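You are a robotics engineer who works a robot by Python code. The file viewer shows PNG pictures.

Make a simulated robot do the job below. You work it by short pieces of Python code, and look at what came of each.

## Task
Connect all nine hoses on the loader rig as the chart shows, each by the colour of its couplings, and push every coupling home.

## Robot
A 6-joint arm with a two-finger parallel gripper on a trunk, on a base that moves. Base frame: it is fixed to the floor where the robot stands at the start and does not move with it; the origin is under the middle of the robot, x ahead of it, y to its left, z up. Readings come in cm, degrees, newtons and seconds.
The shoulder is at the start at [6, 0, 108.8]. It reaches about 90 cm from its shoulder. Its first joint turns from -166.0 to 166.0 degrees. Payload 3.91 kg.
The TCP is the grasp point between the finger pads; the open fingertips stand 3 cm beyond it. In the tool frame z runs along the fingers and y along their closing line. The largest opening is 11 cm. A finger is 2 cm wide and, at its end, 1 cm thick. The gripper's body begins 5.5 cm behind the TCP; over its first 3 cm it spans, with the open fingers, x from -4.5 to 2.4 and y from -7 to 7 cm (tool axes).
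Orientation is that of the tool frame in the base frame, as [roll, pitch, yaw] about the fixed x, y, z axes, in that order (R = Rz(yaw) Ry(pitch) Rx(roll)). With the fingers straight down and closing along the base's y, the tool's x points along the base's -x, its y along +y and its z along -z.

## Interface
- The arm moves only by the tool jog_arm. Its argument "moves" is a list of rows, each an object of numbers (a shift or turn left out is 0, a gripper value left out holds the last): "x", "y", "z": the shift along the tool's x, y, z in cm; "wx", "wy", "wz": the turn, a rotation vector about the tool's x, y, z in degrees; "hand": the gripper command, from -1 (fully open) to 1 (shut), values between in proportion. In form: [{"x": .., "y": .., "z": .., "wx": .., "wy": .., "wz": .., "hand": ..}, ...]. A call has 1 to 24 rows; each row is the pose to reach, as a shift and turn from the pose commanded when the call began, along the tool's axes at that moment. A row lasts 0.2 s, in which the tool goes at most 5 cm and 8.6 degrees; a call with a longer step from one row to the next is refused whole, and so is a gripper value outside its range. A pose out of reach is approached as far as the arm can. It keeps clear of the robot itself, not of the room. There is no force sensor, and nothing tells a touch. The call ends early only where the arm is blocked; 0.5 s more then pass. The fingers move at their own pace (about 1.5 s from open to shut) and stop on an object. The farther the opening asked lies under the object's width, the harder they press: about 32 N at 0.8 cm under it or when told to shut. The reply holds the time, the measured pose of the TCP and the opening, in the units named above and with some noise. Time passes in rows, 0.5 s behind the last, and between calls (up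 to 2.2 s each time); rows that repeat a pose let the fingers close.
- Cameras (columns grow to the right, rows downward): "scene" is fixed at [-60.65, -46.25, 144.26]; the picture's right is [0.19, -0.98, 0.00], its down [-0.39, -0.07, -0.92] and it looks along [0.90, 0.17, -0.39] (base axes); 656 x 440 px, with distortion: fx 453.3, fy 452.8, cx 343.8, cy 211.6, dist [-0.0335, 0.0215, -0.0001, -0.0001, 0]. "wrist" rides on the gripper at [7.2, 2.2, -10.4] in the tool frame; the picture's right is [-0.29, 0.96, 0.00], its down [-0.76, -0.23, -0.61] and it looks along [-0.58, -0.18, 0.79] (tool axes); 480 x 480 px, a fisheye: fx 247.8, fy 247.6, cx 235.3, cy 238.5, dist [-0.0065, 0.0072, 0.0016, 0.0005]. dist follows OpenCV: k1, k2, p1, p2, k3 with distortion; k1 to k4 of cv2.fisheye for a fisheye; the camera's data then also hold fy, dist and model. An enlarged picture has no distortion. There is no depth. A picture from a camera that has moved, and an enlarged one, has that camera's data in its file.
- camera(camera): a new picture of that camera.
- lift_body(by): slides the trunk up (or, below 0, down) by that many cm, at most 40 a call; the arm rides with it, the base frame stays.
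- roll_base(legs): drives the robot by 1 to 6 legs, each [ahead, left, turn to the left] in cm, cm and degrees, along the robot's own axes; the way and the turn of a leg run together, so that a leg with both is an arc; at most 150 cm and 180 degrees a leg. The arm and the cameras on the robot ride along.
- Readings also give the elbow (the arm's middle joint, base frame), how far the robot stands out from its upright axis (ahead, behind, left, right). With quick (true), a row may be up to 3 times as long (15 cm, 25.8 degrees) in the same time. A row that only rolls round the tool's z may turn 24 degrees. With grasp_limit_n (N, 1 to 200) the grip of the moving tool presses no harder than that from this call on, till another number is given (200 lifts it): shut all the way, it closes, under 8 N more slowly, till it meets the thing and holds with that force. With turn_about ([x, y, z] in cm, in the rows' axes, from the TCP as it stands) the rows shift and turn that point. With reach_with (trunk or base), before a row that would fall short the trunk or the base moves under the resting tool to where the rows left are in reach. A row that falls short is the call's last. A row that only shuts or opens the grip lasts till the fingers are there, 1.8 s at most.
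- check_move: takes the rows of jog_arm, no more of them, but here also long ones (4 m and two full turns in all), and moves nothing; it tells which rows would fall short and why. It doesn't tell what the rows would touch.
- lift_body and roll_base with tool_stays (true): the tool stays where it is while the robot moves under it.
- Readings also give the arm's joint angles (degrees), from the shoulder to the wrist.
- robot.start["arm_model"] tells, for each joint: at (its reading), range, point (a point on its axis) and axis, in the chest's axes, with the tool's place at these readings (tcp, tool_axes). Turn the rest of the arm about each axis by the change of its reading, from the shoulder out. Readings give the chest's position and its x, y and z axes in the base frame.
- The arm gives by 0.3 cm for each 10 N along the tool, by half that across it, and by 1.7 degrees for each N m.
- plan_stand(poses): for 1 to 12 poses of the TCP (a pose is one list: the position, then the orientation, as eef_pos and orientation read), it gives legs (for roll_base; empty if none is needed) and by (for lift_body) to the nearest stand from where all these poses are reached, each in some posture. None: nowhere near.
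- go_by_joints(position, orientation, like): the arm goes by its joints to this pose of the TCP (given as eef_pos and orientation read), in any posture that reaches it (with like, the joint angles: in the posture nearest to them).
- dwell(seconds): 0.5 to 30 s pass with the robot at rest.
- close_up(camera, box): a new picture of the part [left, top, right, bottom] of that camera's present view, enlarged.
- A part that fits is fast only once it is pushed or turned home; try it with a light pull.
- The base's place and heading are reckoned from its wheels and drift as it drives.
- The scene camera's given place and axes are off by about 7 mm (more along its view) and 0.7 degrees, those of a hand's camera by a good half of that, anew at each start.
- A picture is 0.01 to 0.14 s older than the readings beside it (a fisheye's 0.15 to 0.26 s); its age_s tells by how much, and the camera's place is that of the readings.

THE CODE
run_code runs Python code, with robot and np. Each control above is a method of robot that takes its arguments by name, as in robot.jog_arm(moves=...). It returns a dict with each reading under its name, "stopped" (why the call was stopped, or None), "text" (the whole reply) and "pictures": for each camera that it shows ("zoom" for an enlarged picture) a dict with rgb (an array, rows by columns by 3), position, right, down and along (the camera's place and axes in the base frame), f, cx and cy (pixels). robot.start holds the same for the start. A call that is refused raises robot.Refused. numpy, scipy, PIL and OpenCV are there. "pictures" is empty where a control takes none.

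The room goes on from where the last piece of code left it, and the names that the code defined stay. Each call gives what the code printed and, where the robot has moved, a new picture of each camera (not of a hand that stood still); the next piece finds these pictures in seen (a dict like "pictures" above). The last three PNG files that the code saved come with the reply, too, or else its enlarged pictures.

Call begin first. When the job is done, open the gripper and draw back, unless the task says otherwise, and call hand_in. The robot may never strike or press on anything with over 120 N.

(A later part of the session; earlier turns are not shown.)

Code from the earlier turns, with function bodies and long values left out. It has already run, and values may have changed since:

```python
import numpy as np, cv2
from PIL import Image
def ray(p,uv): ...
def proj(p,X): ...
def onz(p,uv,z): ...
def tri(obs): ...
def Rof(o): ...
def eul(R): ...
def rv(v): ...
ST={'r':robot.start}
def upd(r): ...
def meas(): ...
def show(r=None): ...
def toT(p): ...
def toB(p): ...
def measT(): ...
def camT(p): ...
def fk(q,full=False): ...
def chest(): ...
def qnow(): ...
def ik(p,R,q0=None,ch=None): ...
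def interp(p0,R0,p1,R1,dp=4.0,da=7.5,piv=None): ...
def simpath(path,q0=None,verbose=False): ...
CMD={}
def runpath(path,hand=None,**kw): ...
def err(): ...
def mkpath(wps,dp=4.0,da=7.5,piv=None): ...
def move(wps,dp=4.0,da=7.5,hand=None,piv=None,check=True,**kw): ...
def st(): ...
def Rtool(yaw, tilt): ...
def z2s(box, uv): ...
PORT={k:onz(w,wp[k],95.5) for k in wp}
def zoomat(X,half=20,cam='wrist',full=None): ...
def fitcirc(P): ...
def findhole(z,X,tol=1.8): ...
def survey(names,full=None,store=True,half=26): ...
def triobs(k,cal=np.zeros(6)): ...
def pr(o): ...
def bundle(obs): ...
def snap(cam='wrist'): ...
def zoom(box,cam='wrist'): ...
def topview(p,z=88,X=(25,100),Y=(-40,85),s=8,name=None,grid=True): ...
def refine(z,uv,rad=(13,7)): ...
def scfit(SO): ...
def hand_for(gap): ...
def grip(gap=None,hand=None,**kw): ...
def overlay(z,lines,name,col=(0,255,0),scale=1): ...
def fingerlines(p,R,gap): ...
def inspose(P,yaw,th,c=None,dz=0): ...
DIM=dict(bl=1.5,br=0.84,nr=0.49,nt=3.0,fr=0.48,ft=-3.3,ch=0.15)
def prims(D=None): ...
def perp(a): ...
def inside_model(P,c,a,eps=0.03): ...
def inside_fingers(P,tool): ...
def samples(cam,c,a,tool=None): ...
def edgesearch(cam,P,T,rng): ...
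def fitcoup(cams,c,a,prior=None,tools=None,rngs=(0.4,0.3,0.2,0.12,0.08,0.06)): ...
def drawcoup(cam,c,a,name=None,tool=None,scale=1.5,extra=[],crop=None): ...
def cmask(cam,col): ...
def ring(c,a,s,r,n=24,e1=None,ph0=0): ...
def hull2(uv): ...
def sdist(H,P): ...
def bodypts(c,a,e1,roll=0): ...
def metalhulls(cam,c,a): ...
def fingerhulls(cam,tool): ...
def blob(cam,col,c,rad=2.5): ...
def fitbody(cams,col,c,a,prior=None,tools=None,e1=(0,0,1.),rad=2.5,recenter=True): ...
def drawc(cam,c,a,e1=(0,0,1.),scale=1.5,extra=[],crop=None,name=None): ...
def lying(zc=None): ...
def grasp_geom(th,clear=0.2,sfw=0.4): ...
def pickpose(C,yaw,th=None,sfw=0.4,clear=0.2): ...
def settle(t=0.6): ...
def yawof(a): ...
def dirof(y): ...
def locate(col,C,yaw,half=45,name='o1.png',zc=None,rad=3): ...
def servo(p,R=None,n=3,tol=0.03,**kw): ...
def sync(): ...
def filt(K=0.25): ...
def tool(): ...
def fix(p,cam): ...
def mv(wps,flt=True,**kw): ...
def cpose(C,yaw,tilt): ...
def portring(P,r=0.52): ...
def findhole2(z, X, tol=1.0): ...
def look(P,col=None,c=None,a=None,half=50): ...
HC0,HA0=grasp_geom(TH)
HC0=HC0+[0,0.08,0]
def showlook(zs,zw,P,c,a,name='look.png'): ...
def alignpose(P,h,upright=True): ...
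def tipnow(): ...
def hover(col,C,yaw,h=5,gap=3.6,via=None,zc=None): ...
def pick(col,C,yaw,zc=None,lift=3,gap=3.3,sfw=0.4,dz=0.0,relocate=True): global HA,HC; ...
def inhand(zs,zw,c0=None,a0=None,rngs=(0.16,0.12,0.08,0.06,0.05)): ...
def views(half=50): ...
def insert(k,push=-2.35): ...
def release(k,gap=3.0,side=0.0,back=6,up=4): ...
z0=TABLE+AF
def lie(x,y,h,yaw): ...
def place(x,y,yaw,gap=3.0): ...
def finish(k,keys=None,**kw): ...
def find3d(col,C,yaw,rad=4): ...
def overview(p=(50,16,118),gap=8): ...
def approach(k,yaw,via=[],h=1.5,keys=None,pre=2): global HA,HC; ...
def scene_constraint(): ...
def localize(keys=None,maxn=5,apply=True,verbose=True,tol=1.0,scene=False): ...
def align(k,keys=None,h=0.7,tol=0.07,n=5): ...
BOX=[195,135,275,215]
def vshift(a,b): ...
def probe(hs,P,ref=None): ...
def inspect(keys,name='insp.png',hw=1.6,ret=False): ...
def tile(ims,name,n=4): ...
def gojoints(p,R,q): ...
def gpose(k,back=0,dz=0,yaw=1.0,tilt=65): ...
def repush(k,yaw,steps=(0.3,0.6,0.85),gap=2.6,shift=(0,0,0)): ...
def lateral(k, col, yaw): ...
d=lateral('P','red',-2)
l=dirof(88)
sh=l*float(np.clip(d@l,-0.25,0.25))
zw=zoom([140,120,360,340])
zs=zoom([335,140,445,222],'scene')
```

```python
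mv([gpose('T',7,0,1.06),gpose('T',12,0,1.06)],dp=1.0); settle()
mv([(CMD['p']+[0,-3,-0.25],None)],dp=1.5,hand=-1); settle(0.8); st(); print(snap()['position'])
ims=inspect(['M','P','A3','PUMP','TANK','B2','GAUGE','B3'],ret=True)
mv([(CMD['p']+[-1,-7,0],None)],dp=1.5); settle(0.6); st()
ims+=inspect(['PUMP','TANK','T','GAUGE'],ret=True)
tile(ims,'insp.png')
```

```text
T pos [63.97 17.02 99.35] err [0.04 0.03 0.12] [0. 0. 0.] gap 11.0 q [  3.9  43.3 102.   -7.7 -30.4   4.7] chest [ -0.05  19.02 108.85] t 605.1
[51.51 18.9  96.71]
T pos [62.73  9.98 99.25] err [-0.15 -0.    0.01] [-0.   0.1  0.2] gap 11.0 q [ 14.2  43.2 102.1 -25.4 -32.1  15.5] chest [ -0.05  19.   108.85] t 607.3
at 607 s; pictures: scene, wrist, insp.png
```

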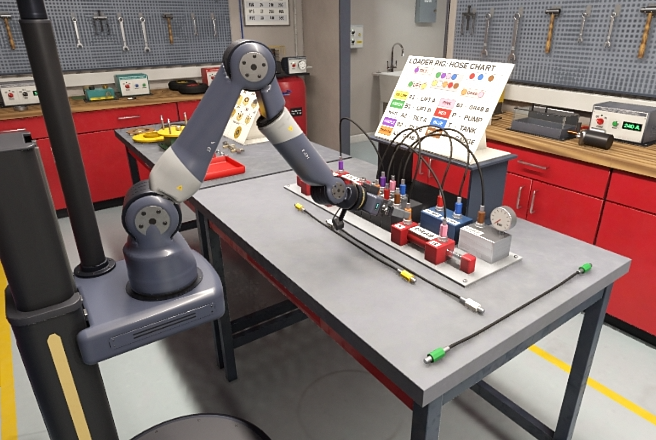

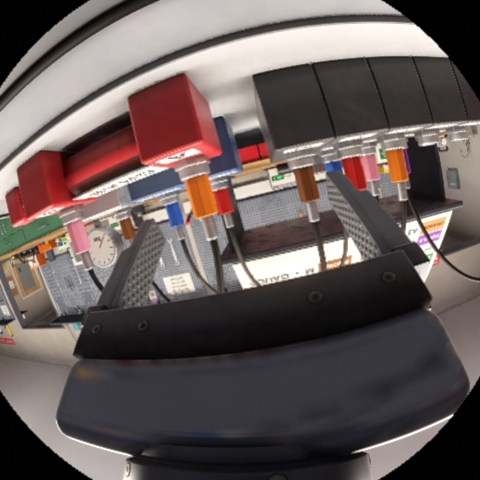

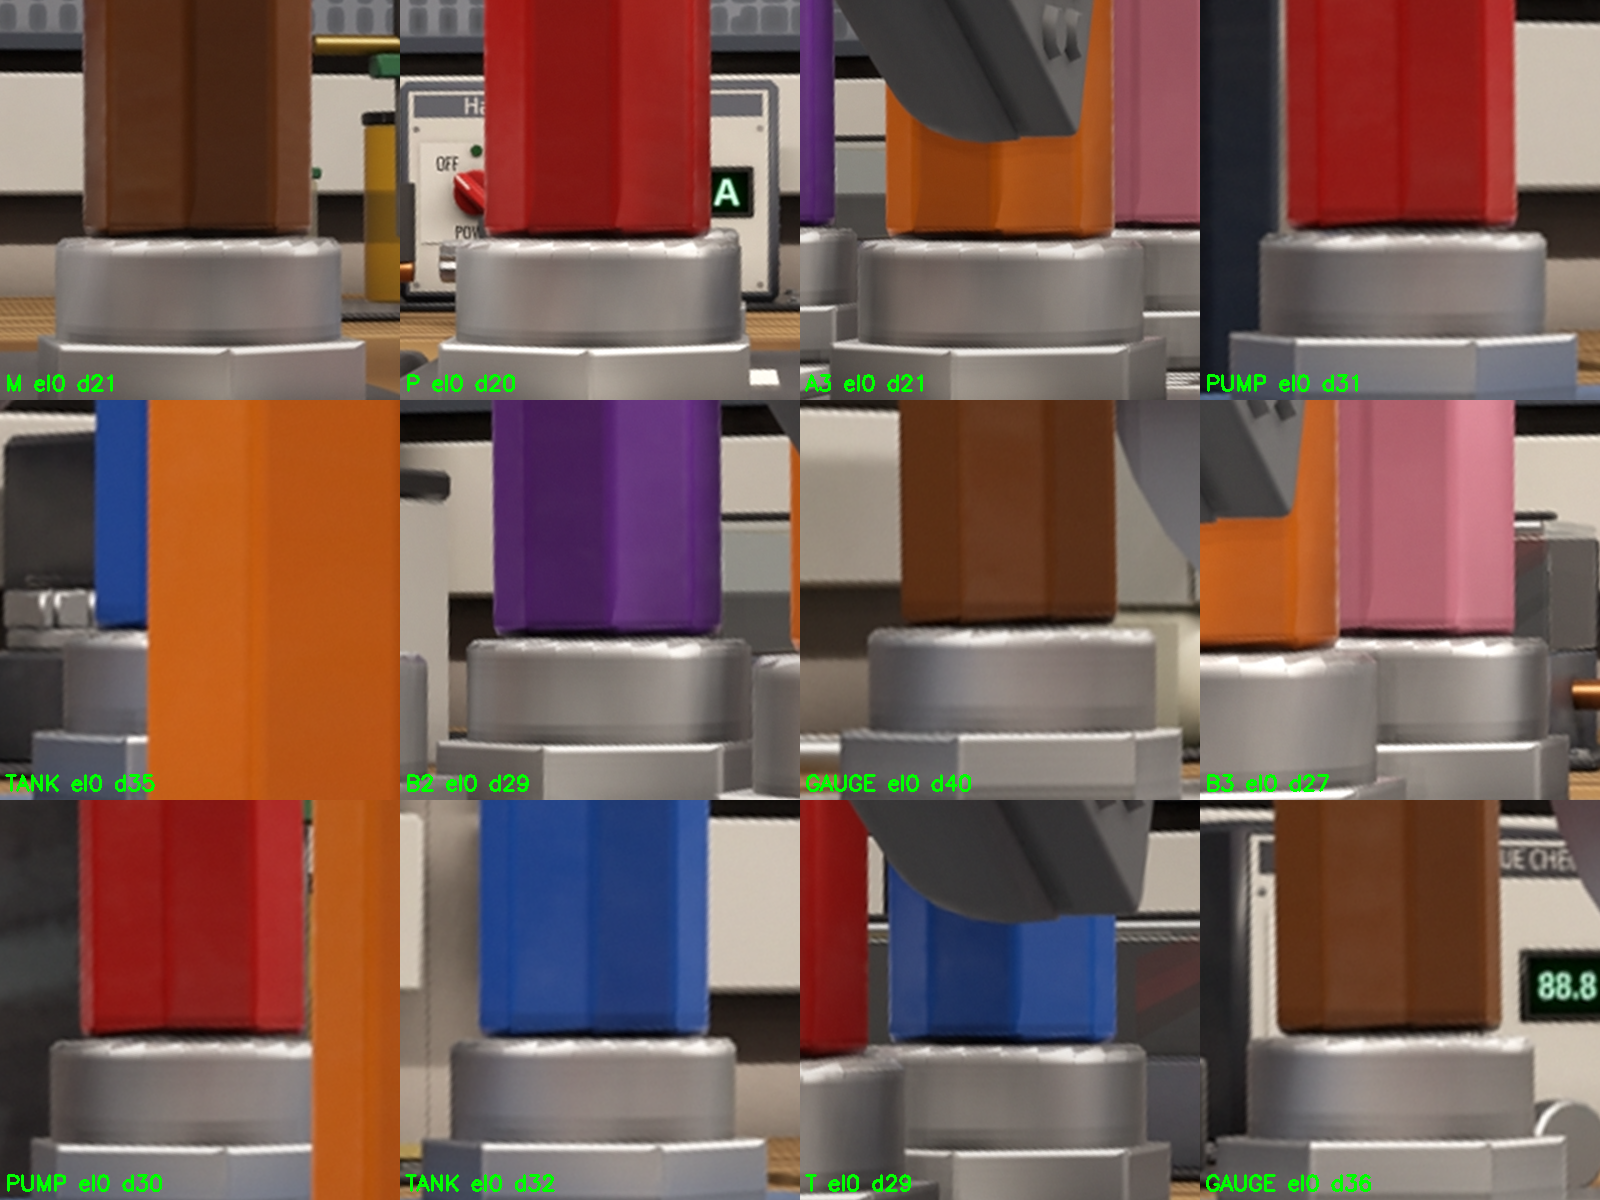

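```python
def insert(k,push=-2.35):
    P=PORT[k];ims=[]
    def step(h,dp=0.3):
        r=mv([alignpose(P,h,False)],dp=dp,flt=False); settle(0.5)
        e=err(); lag=e[0][2]; print(' h',h,'lag',e[0],'rot',e[1],'depth',round(h+lag,2),'gap',ST['r']['finger_gap'])
        im=zoom(BOX)['rgb'][110:480,90:400].copy(); cv2.putText(im,str(h),(5,360),0,0.7,(0,255,0),2); ims.append(im); return h+lag,r
    d,r=step(-0.55)
    if d>-0.15 or r['stopped']:
        Image.fromarray(np.hstack(ims)).save('ins.png'); print('NOT ENTERING'); return False
    d1,r=step(push,0.25)
    step(-1.25); d2,r=step(push-0.05,0.25); step(-1.6)
    Image.fromarray(np.hstack(ims)).save('ins.png')
    return d1<-1.22 and d2<-1.22
mv([((56,14,104),Rtool(0,65)),((54,19,109),Rtool(0,65))],dp=2.5,hand=hand_for(3.3))
pt,Rt=np.array([50,22,106.]),Rtool(0,10); q1,e=ik(pt,Rt,[0,20,100,0,50,0]); print(q1,e)
gojoints(pt,Rt,q1); settle(); st()
C=np.array([56.2,46.0,z0]);yaw=89
C,yaw=hover('yellow',C,yaw,via=[((50,34,110),Rtool(-50,-20))],gap=3.3)
pick('yellow',C,yaw,gap=3.0)
if 1.45<ST['r']['finger_gap']<1.75:
    mv([lie(52,44,9,95),lie(38,41,9,108),lie(36.5,42,3,105)],dp=2.2)
    place(36.5,42.3,103)
    mv([((42,26,112),Rtool(-45,-15))])
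    overview((48,16,116))
```

```text
[-3.71 23.3  92.38 -0.93 54.32  4.72] 5.72725038897222e-12
T pos [ 50.06  21.91 105.96] err [ 0.04 -0.07 -0.04] [0. 0. 0.] gap 3.25 q [-3.5 23.2 92.6 -0.8 54.   4.6] chest [ -0.07  19.04 108.85] t 612.6
sim 0.0 7.5 [-10.06  58.94  77.    65.87  55.29  55.89] [-10.68  24.51  70.92   0.12  55.29  12.08] [-5.21 58.94 89.33 65.87 85.36 69.29]
T pos [56.18 43.17 95.74] err [ 0.02  0.08 -0.02] [0. 0. 0.] gap 3.25 q [-9.1 52.8 77.9 62.  58.4 61.2] chest [ -0.03  19.07 108.85] t 617.9
yellow at [56.27 45.53 88.75] yaw 89.6 [0.028]
yellow at [56.4  45.63 88.75] yaw 90.1 [0.03]
T pos [56.16 43.6  90.71] err [-0.19 -0.07 -0.04] [0. 0. 0.] gap 2.99 q [-9.5 59.1 76.5 64.8 56.6 55.7] chest [ -0.02  19.06 108.85] t 620.4
gap 1.57
T pos [56.32 43.7  93.82] err [-0.02  0.02  0.05] [0. 0. 0.] gap 1.57 q [-9.6 55.7 76.6 62.8 58.1 59.5] chest [  0.03  19.08 108.88] t 622.2
T pos [ 47.99  15.96 116.14] err [-0.01 -0.03  0.11] [-0.1 -0.1  0. ] gap 8.03 q [ 4.7 19.4 78.3  0.  82.3 -4.2] chest [ -0.05  19.01 108.76] t 633.8
at 634 s; pictures: scene, wrist, o1.png, pick.png, top.png
```

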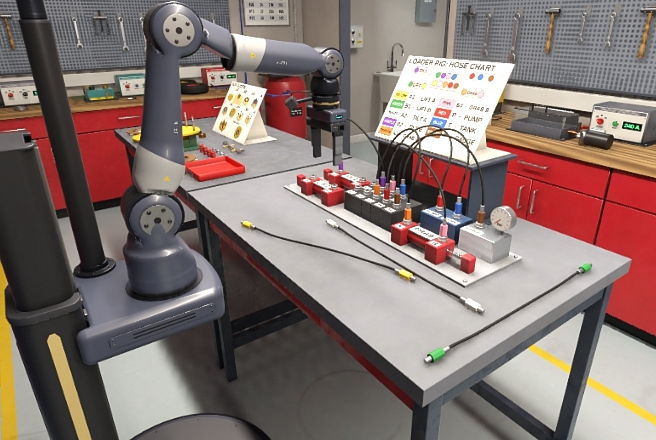

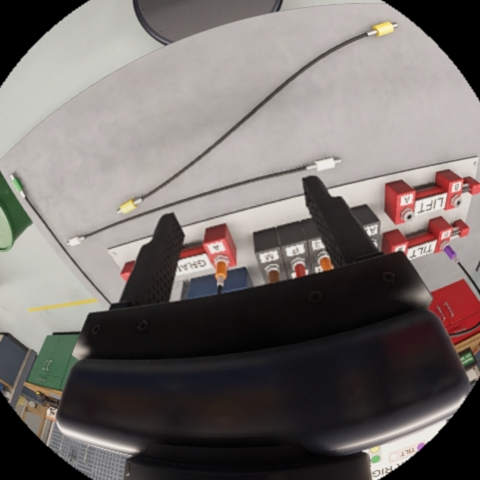

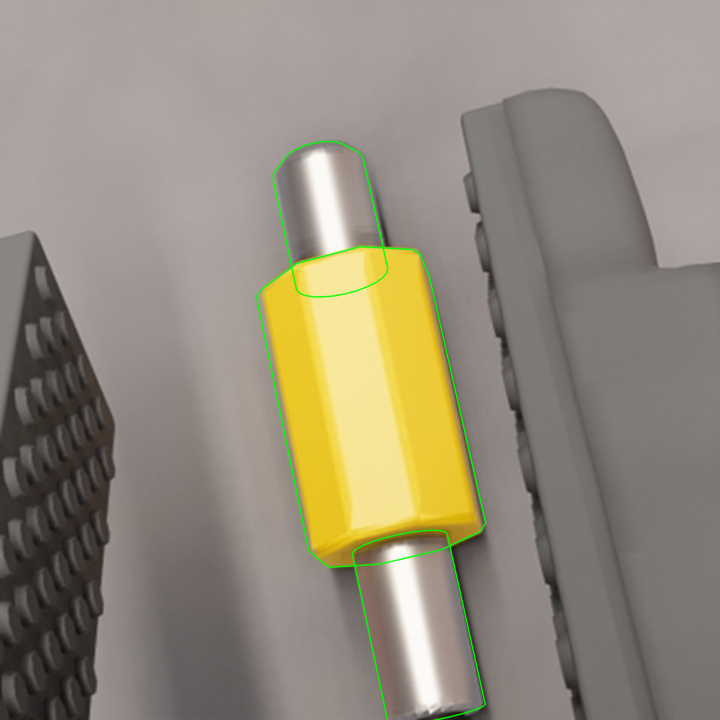

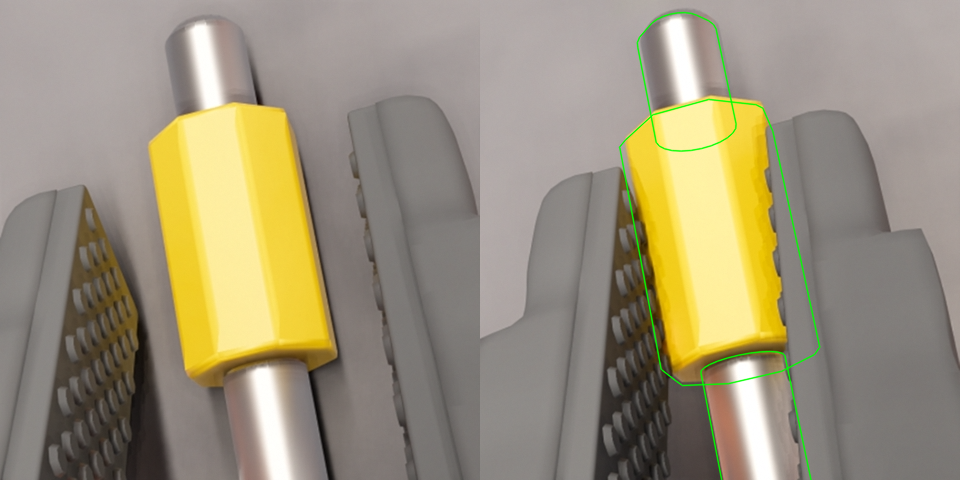

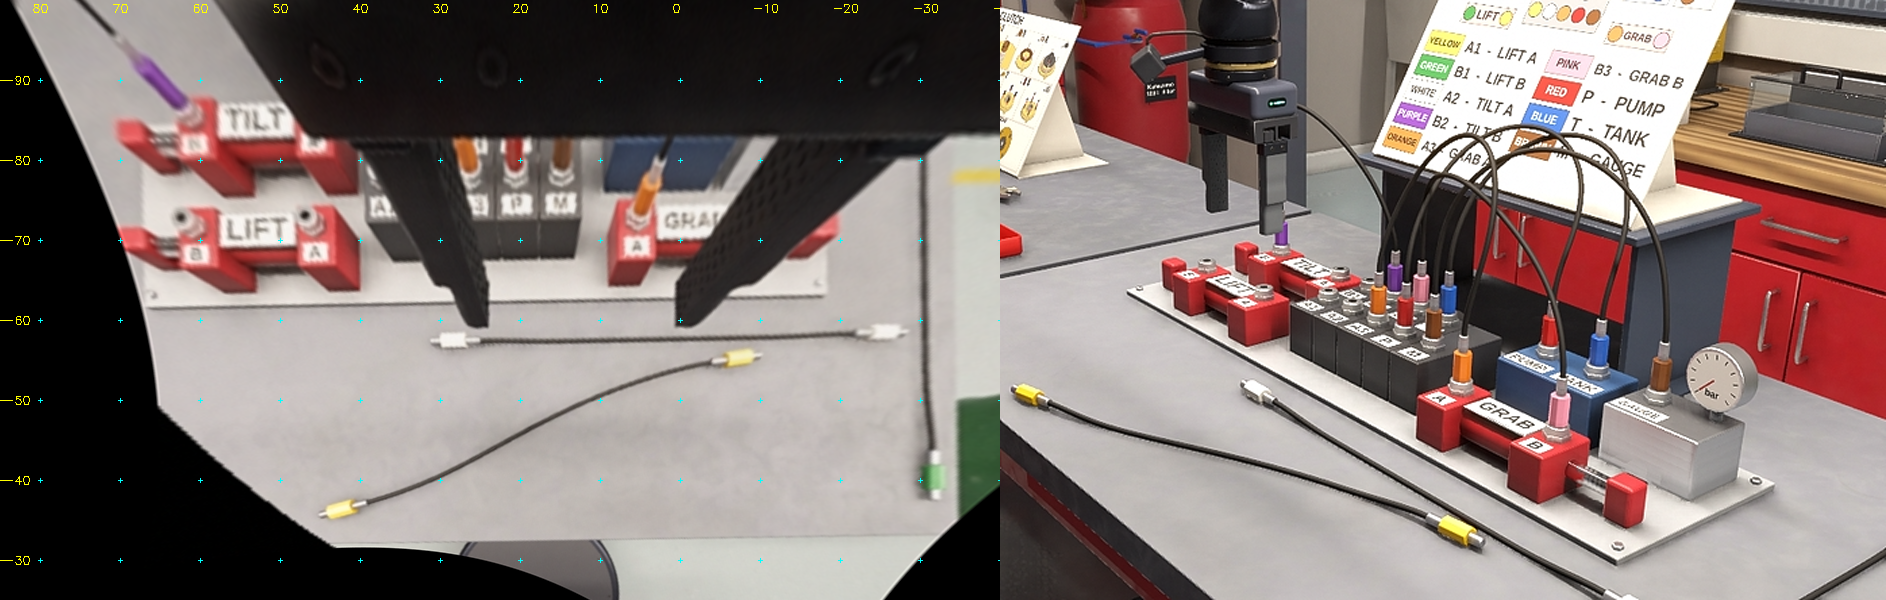

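```python
C=np.array([55.2,-6.9,z0]);yaw=-79
C,yaw=hover('yellow',C,yaw,via=[((48,4,112),Rtool(55,-20))],gap=3.0)
pick('yellow',C,yaw,gap=2.5)
if 1.45<ST['r']['finger_gap']<1.75:
    mv([lie(50,-7,9,-80),lie(37,-9,9,-90),lie(36.5,-11,3,-90)],dp=2.2)
    place(36.5,-11.5,-90)
    mv([((44,-10,110),Rtool(80,-35))]); settle(); st()
    zw=zoomat([58.7,-25.5,z0],40)
    c,a,q=fitbody([zw],'white',[58.7,-25.5,z0],dirof(-89),prior=lying(),rad=3); print(c,yawof(a),q); drawc(zw,c,a,name='o2.png')
```

```text
sim 0.0 7.9 [ 11.12  54.96  86.49 -75.86  47.28 -52.  ] [  5.87  20.96  74.29 -75.86  47.28 -71.89] [ 11.87  54.96  87.81  -1.57  86.95 -11.95]
T pos [54.74 -4.08 95.79] err [ 0.08 -0.05  0.02] [0. 0. 0.] gap 3.0 q [ 10.1  48.4  87.8 -71.1  49.  -58.3] chest [ -0.07  18.99 108.76] t 639.0
yellow at [54.99 -7.09 88.76] yaw -81.3 [0.005]
yellow at [54.84 -7.06 88.76] yaw -81.5 [0.004]
T pos [54.62 -5.18 90.69] err [ 0.04 -0.02 -0.06] [0. 0. 0.] gap 2.52 q [ 11.2  55.4  85.5 -73.9  48.8 -52.2] chest [ -0.06  18.98 108.76] t 641.5
gap 1.58
T pos [54.72 -5.16 93.79] err [ 0.11 -0.01  0.03] [0. 0. 0.] gap 1.58 q [ 11.1  51.6  86.  -71.   49.8 -56.4] chest [ -0.06  18.98 108.76] t 643.4
T pos [ 44.08 -10.07 110.13] err [ 0.05 -0.05  0.09] [-0.1   0.02  0.1 ] gap 2.98 q [ 24.2  27.2  85.3 -38.3  64.1 -87.4] chest [ -0.1   18.97 108.76] t 651.8
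[ 58.68 -25.12  88.76] -88.56538875559832 [0.165]
at 652 s; pictures: scene, wrist, o1.png, pick.png, o2.png
```

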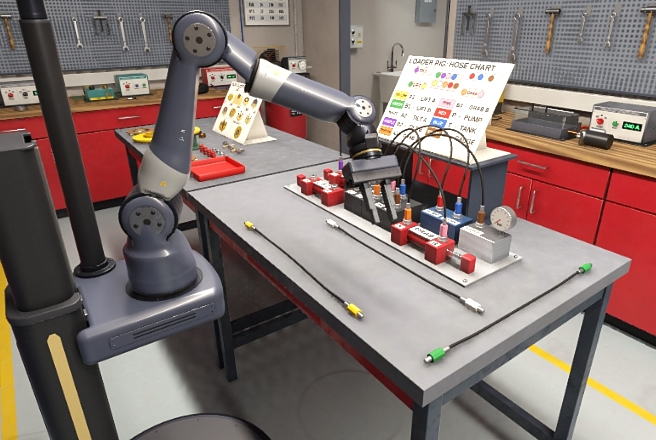

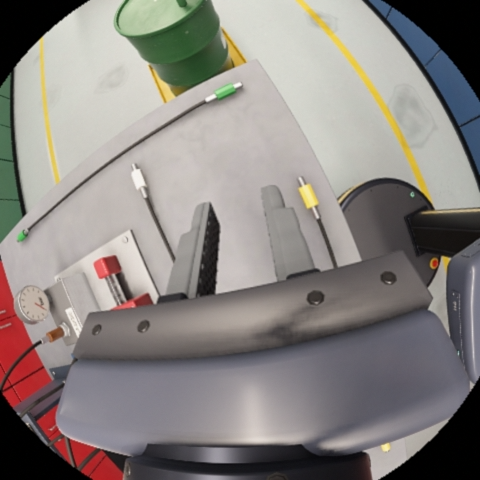

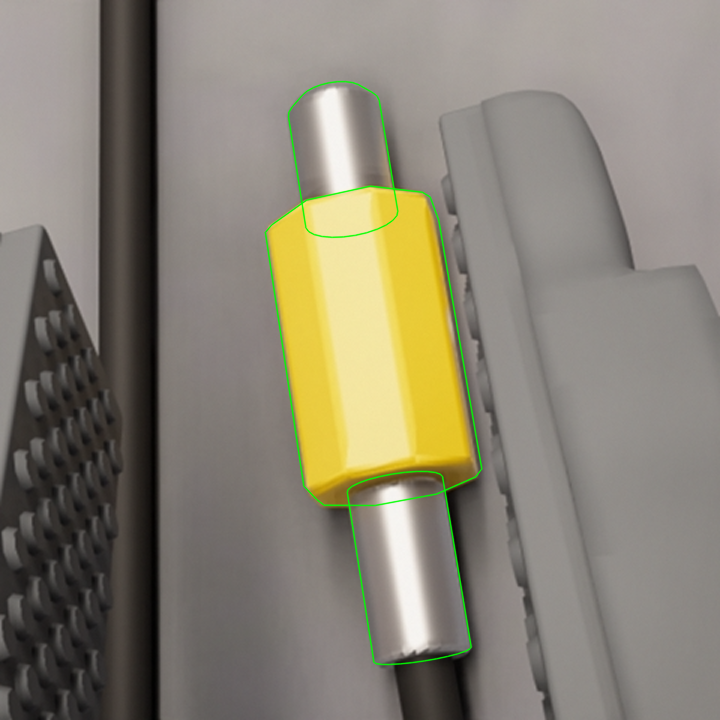

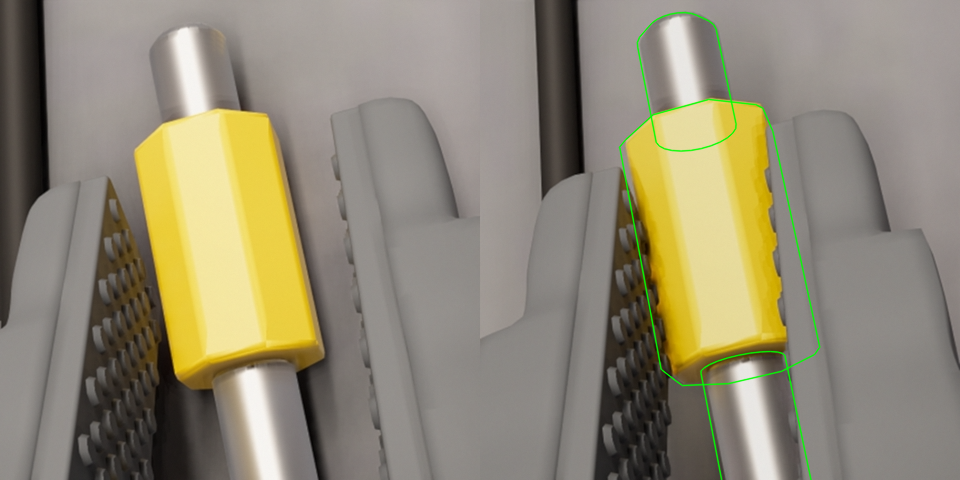

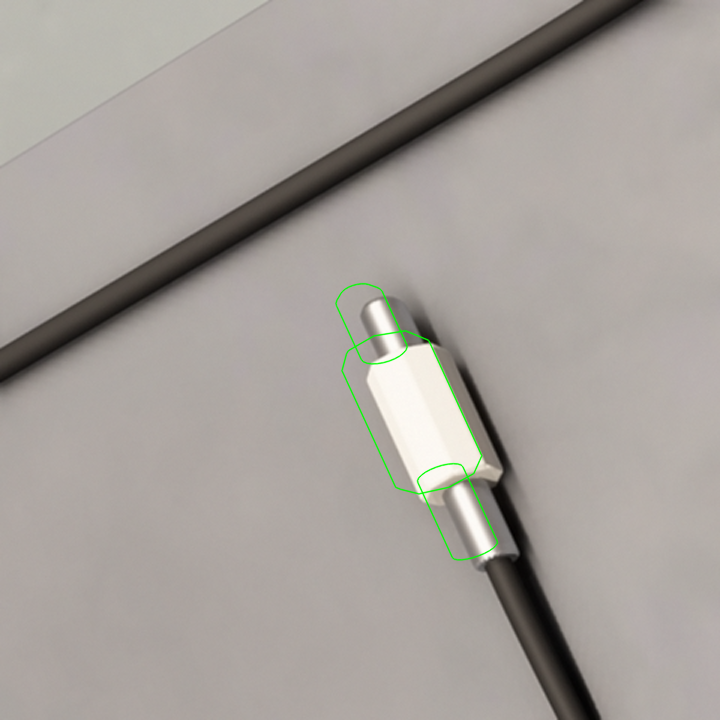

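```python
_cmask=cmask
def cmask(cam,col):
    if col!='white': return _cmask(cam,col)
    im=cv2.GaussianBlur(cam['rgb'],(0,0),0.8).astype(float);V=im.mean(2)
    bg=np.median(V[V>70]);top=np.percentile(V,99.0)
    return V>bg+0.3*(top-bg)
TH=35
C=np.array([58.5,-24.9,z0]);yaw=-88.5
C,yaw=hover('white',C,yaw,gap=3.6)
z=zoomat(C,45); Image.fromarray(np.hstack([z['rgb'],np.repeat(cmask(z,'white')[...,None],3,2).astype(np.uint8)*255])).save('o2.png')
```

```text
sim 0.0 8.1 [ 30.84  66.28  51.26 -39.78  49.65 -98.81] [  25.39   31.88   48.52  -39.78   49.65 -107.57] [ 30.84  66.28  80.74 -34.66  62.23 -89.85]
T pos [ 58.48 -22.45  96.27] err [ 0.03 -0.08  0.13] [0. 0. 0.] gap 3.59 q [  30.2   61.    52.4  -38.    53.2 -101.4] chest [ -0.06  18.93 108.76] t 654.8
white at [ 58.21 -24.64  88.75] yaw -85.5 [0.056]
at 655 s; pictures: scene, wrist, o1.png, o2.png
```

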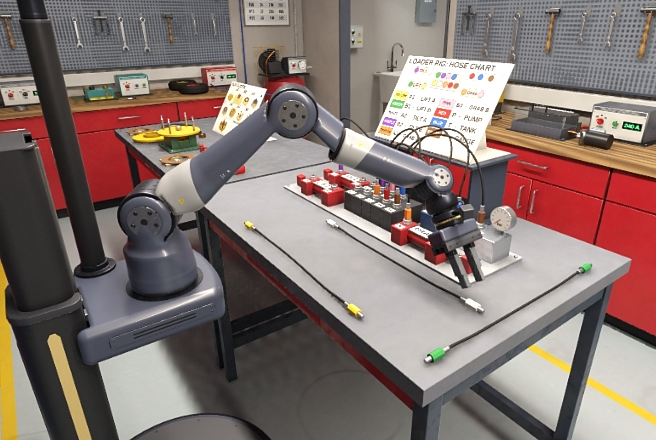

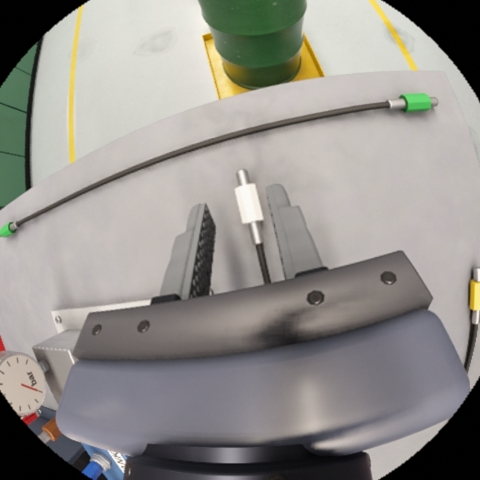

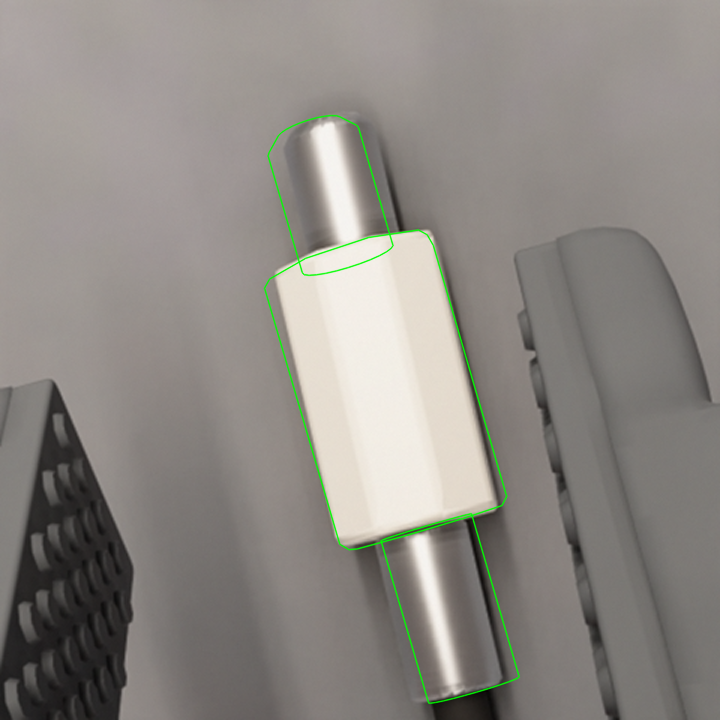

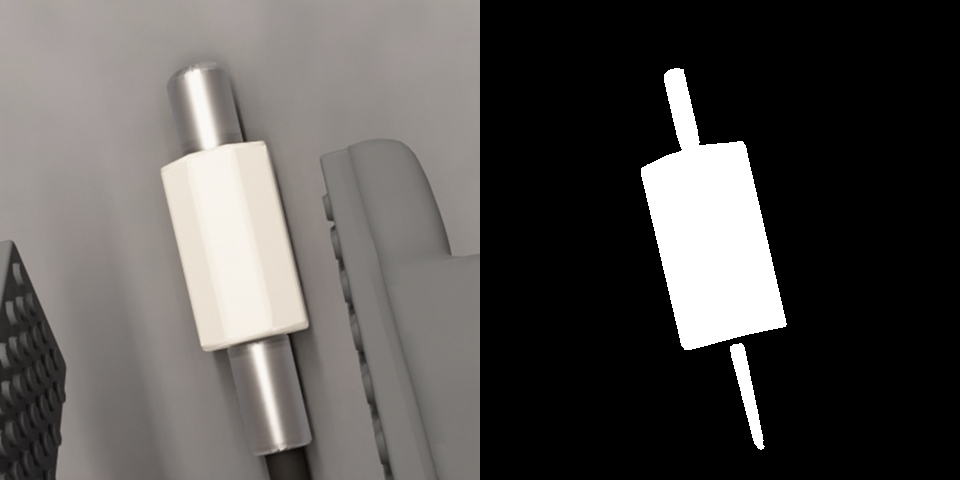

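```python
AFV=0.85
def bodypts(c,a,e1,roll=0):
    R_=AFV/np.cos(np.pi/8);bl=DIM['bl']
    return np.vstack([ring(c,a,s,r,8,e1,22.5+roll) for s,r in((-bl,R_-0.08),(-bl+0.08,R_),(bl-0.08,R_),(bl,R_-0.08))])
C,yaw=locate('white',C,-88.5)
pick('white',C,yaw,gap=3.2)
if 1.45<ST['r']['finger_gap']<1.75:
    mv([lie(54,-23,8,-92),lie(44.5,-21,8,-103),lie(44,-22.5,3,-103)],dp=2.2)
    place(44,-23,-103)
    TH=50
    mv([((44,-4,112),Rtool(45,-15))])
    overview((48,20,116))
```

```text
white at [ 58.22 -24.66  88.75] yaw -88.8 [0.023]
white at [ 58.29 -24.8   88.75] yaw -88.7 [0.021]
T pos [ 58.31 -23.4   91.13] err [ 0.04 -0.11  0.02] [0. 0. 0.] gap 3.19 q [ 31.1  66.1  51.8 -39.6  49.4 -98.4] chest [  0.12  18.95 108.74] t 657.2
gap 1.57
T pos [ 58.14 -23.32  94.13] err [-0.1  -0.03  0.02] [0. 0. 0.] gap 1.57 q [  31.1   63.    52.1  -38.    51.4 -101.2] chest [  0.12  18.95 108.74] t 659.1
T pos [ 48.09  20.07 116.17] err [0.06 0.04 0.13] [0. 0. 0.] gap 7.99 q [-0.9 19.4 78.4  0.  82.5  1.4] chest [  0.18  19.   108.84] t 669.8
at 670 s; pictures: scene, wrist, o1.png, pick.png, top.png
```

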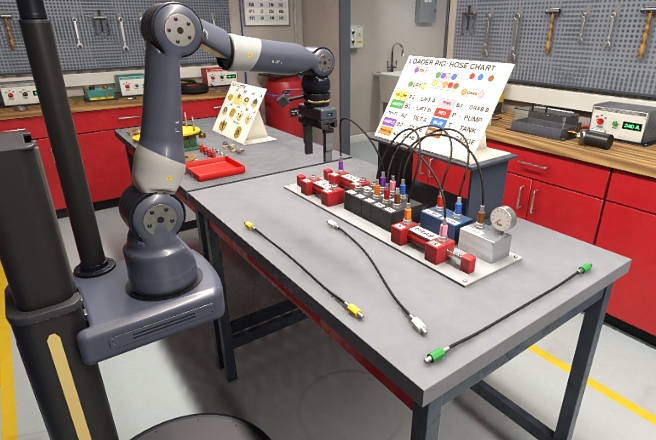

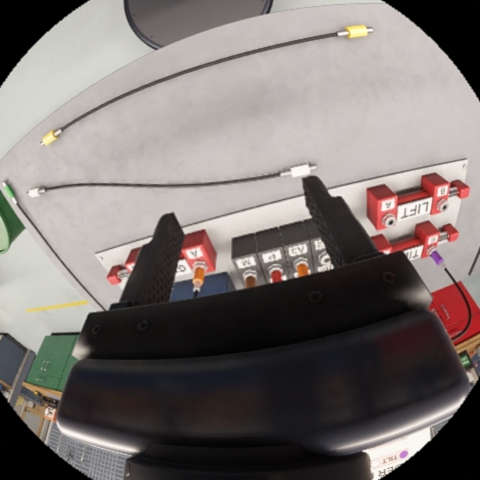

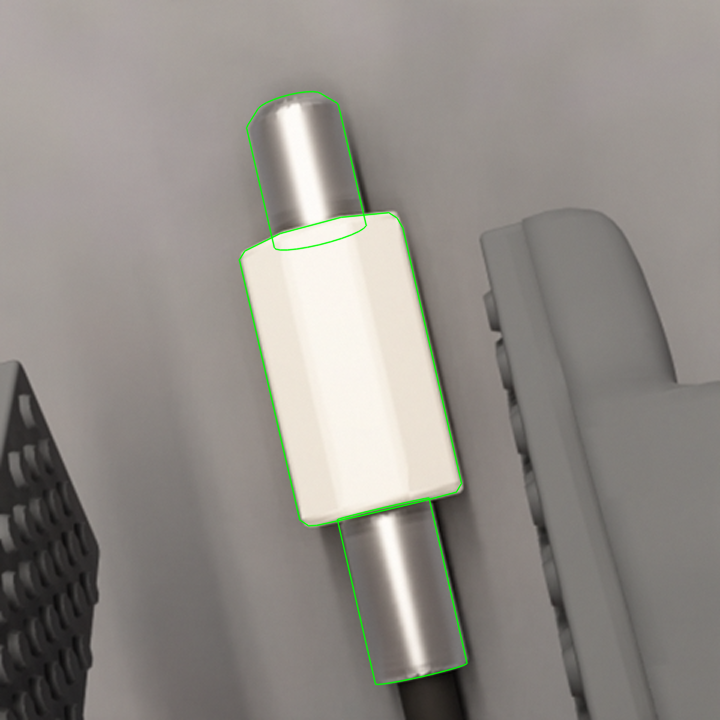

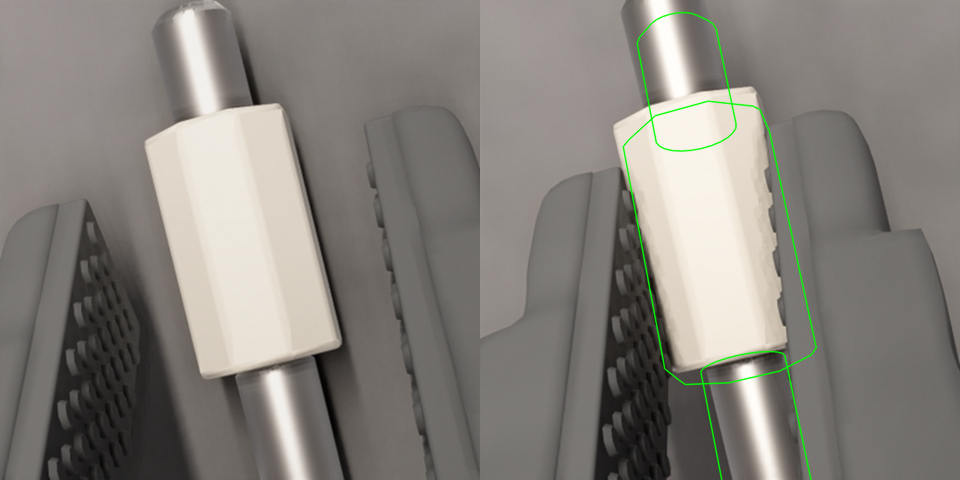

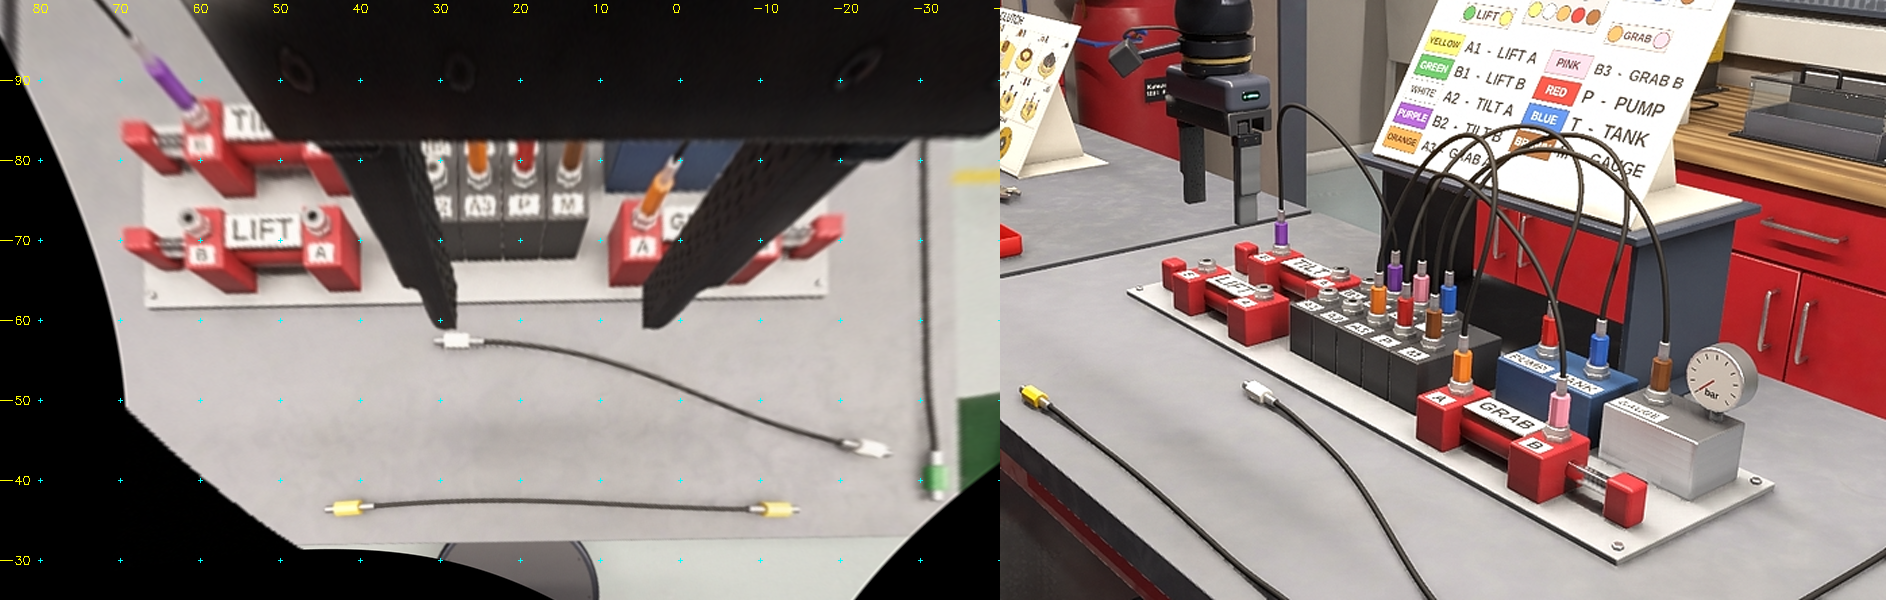

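```python
TH=50
C=np.array([57.5,28.0,z0]);yaw=88
C,yaw=hover('white',C,yaw,via=[((50,22,112),Rtool(-50,-20))],gap=3.4)
pick('white',C,yaw,gap=3.1)
if 1.45<ST['r']['finger_gap']<1.75:
    mv([lie(50,29,7,90),lie(44,33,6,90),lie(44,55,5,90),lie(45,68,5,90)],dp=2.2); st()
    mv([cpose((48,63,100),-90,-25),cpose((56,55,105),-60,15),cpose((66,47,105),-15,40)],dp=2.5,da=6); st()
    zs=zoom([200,100,480,310],'scene'); Image.fromarray(zs['rgb']).save('o2.png')
```

```text
sim 0.0 5.9 [10.17 59.52 75.59 55.31 67.42 49.2 ] [-0.66 20.96 71.34  1.19 67.42  7.23] [11.27 59.52 77.43 55.31 91.18 59.72]
T pos [57.72 24.97 95.89] err [ 0.24 -0.07  0.1 ] [-0.1  0.  -0.1] gap 3.34 q [11.3 54.3 74.5 52.8 71.6 53.9] chest [  0.01  19.02 108.88] t 674.5
white at [57.24 28.45 88.75] yaw 90.2 [0.021]
white at [57.56 28.38 88.75] yaw 89.9 [0.015]
T pos [57.78 26.28 90.7 ] err [ 0.16 -0.13 -0.05] [0. 0. 0.] gap 3.09 q [ 9.7 60.3 73.5 53.9 68.9 49.7] chest [  0.02  19.02 108.88] t 676.9
gap 1.57
T pos [57.76 26.26 93.86] err [ 0.11 -0.11  0.08] [0. 0. 0.] gap 1.57 q [ 9.7 56.5 74.  52.9 70.8 52.5] chest [  0.02  19.02 108.88] t 679.2
T pos [44.85 66.12 95.93] err [-0.11  0.04  0.12] [0. 0. 0.] gap 1.57 q [-38.1  51.7  79.7  74.2  38.6  70.9] chest [  0.    19.15 108.74] t 685.3
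T pos [ 64.    47.32 106.92] err [-0.03 -0.09 -0.01] [0. 0. 0.] gap 1.57 q [-34.4  46.3  62.2 -39.7  50.4  70. ] chest [  0.01  19.14 108.74] t 691.0
at 691 s; pictures: scene, wrist, o1.png, pick.png, o2.png
```

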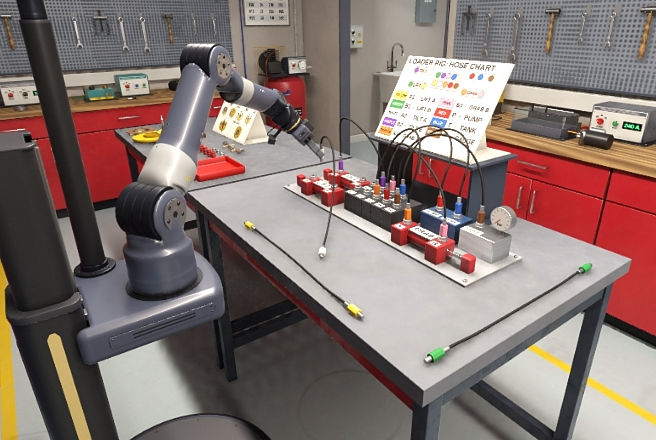

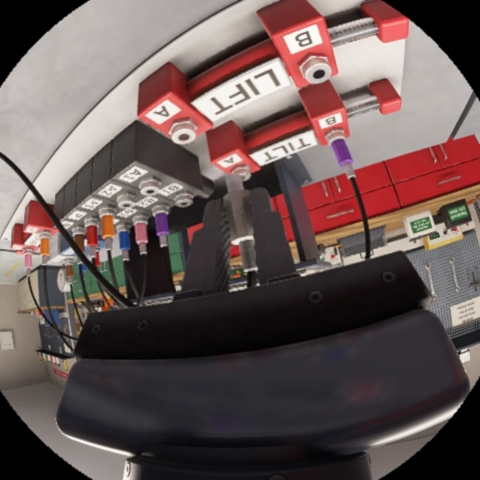

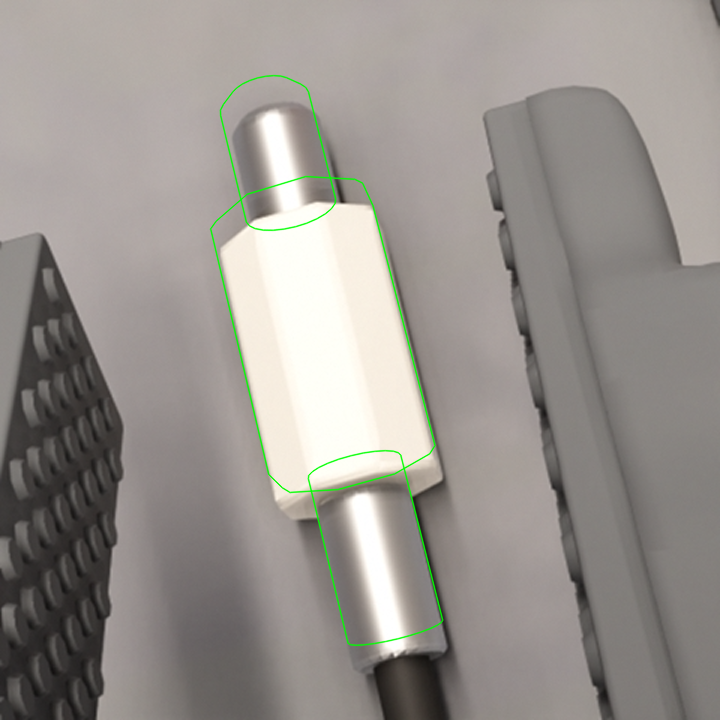

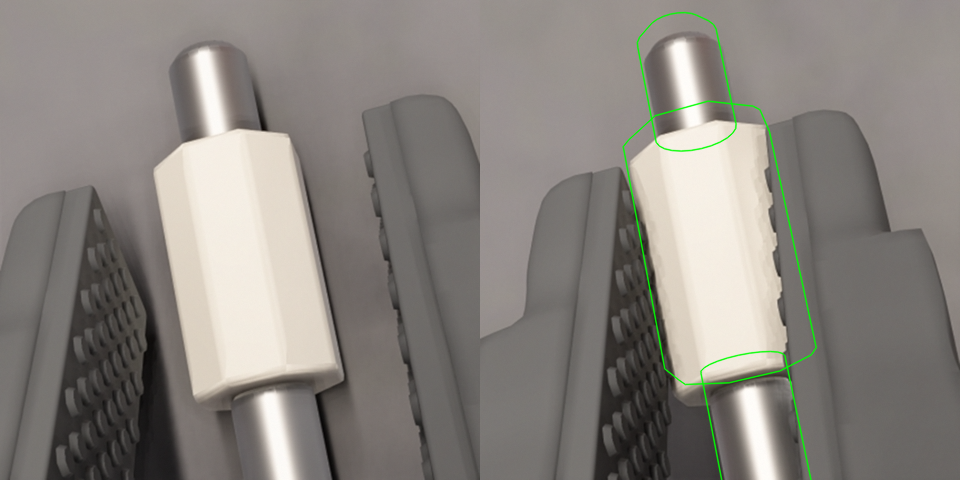

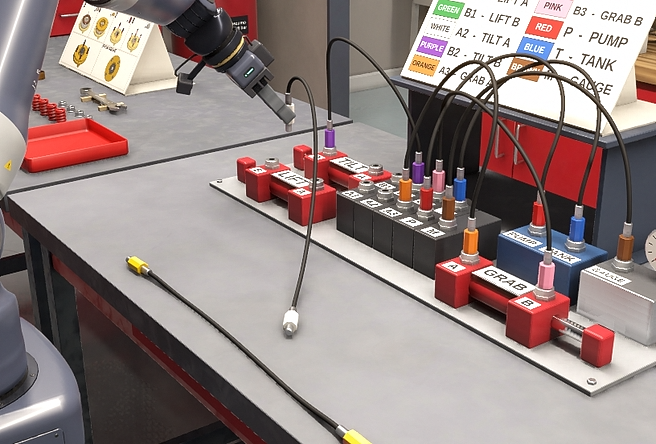

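```python
HC=HC0-0.25*HA0
zs,zw=approach('TILTA',-3,via=[cpose((72,43.5,104),-5,40)])
zs=zoom([290,100,440,215],'scene'); Image.fromarray(zs['rgb']).save('o2.png')
```

```text
sim 0.0 10.9 [-21.79  66.4   41.   -26.29  38.35  41.09] [-30.34  47.77  39.51 -36.27  38.35  38.26] [-21.79  66.4   60.49 -24.13  45.36  60.7 ]
localize [-0.2  -0.09 -0.09] sd [0.04 0.03 0.03] [('A1', 0.01, 0.55), ('TILTA', 0.01, 0.55), ('B1', 0.01, 0.55)]
T pos [ 77.61  42.34 101.24] err [0.08 0.   0.04] [ 0.01  0.1  -0.  ] gap 1.57 q [-21.7  63.2  40.7 -24.3  41.3  39. ] chest [ -0.1   19.08 108.72] t 694.3
inhand [-0.16  0.03 -0.2 ] pitch 49.1 side 0.2 [(35, 50), (27, 37)]
tip-port [-0.27 -0.06  1.41] axis [-0.01  0.01 -1.  ]
at 694 s; pictures: scene, wrist, look.png, o2.png
```

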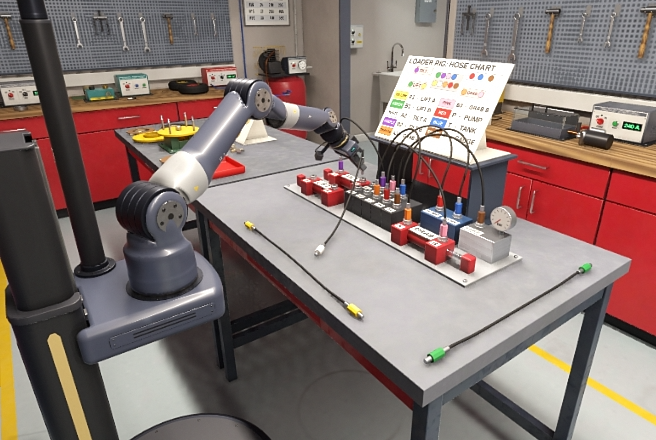

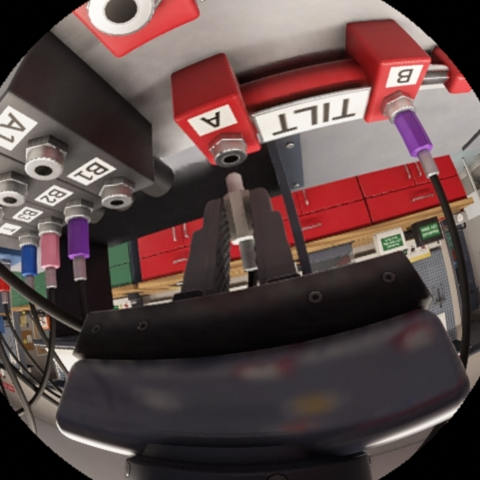

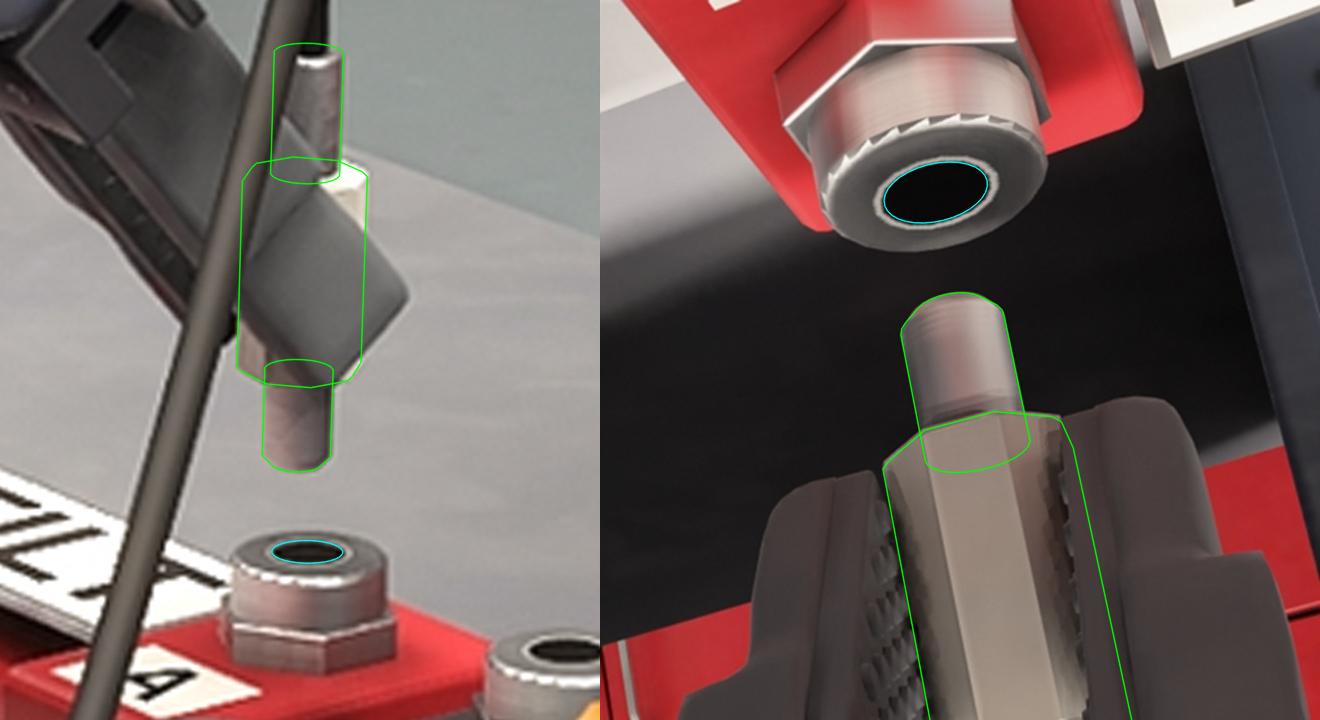

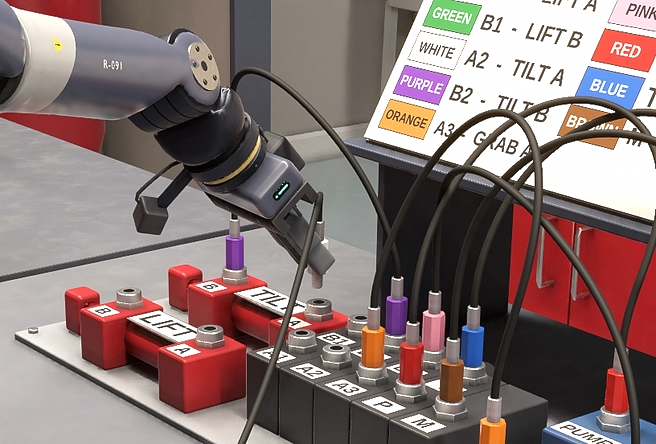

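```python
if finish('TILTA',side=3):
    overview((48,22,118))
```

```text
localize [-0.01 -0.    0.02] sd [0.04 0.03 0.03] [('A1', 0.01, 0.54), ('TILTA', 0.0, 0.54), ('B1', 0.01, 0.54)]
align [-0.01 -0.    0.72]
tip-port [-0.01 -0.    0.72] axis [-0. -0. -1.]
 h -0.55 lag [ 0.14 -0.12  0.06] rot [0.05 0.01 0.04] depth -0.49 gap 1.57
 h -2.35 lag [ 0.02 -0.04  0.95] rot [ 0.02 -0.59 -0.05] depth -1.4 gap 1.57
 h -1.25 lag [ 0.11 -0.03 -0.1 ] rot [-0.17  0.22 -0.15] depth -1.35 gap 1.57
 h -2.4 lag [ 0.01 -0.06  0.99] rot [ 0.02 -0.49 -0.06] depth -1.41 gap 1.57
 h -1.6 lag [ 0.09 -0.04  0.24] rot [-0.03  0.01  0.08] depth -1.36 gap 1.57
latched True
T pos [ 68.54  46.12 103.74] err [-0.03  0.09  0.07] [0. 0. 0.] gap 2.99 q [-29.   50.6  60.5 -35.2  38.3  54.7] chest [ -0.03  19.1  108.81] t 707.6
T pos [ 47.94  21.89 117.97] err [-0.05 -0.09 -0.02] [0. 0. 0.] gap 8.02 q [-3.5 18.9 75.6 -0.2 85.5  3.9] chest [ -0.    19.08 108.76] t 711.2
at 711 s; pictures: scene, wrist, look.png, ins.png, top.png
```

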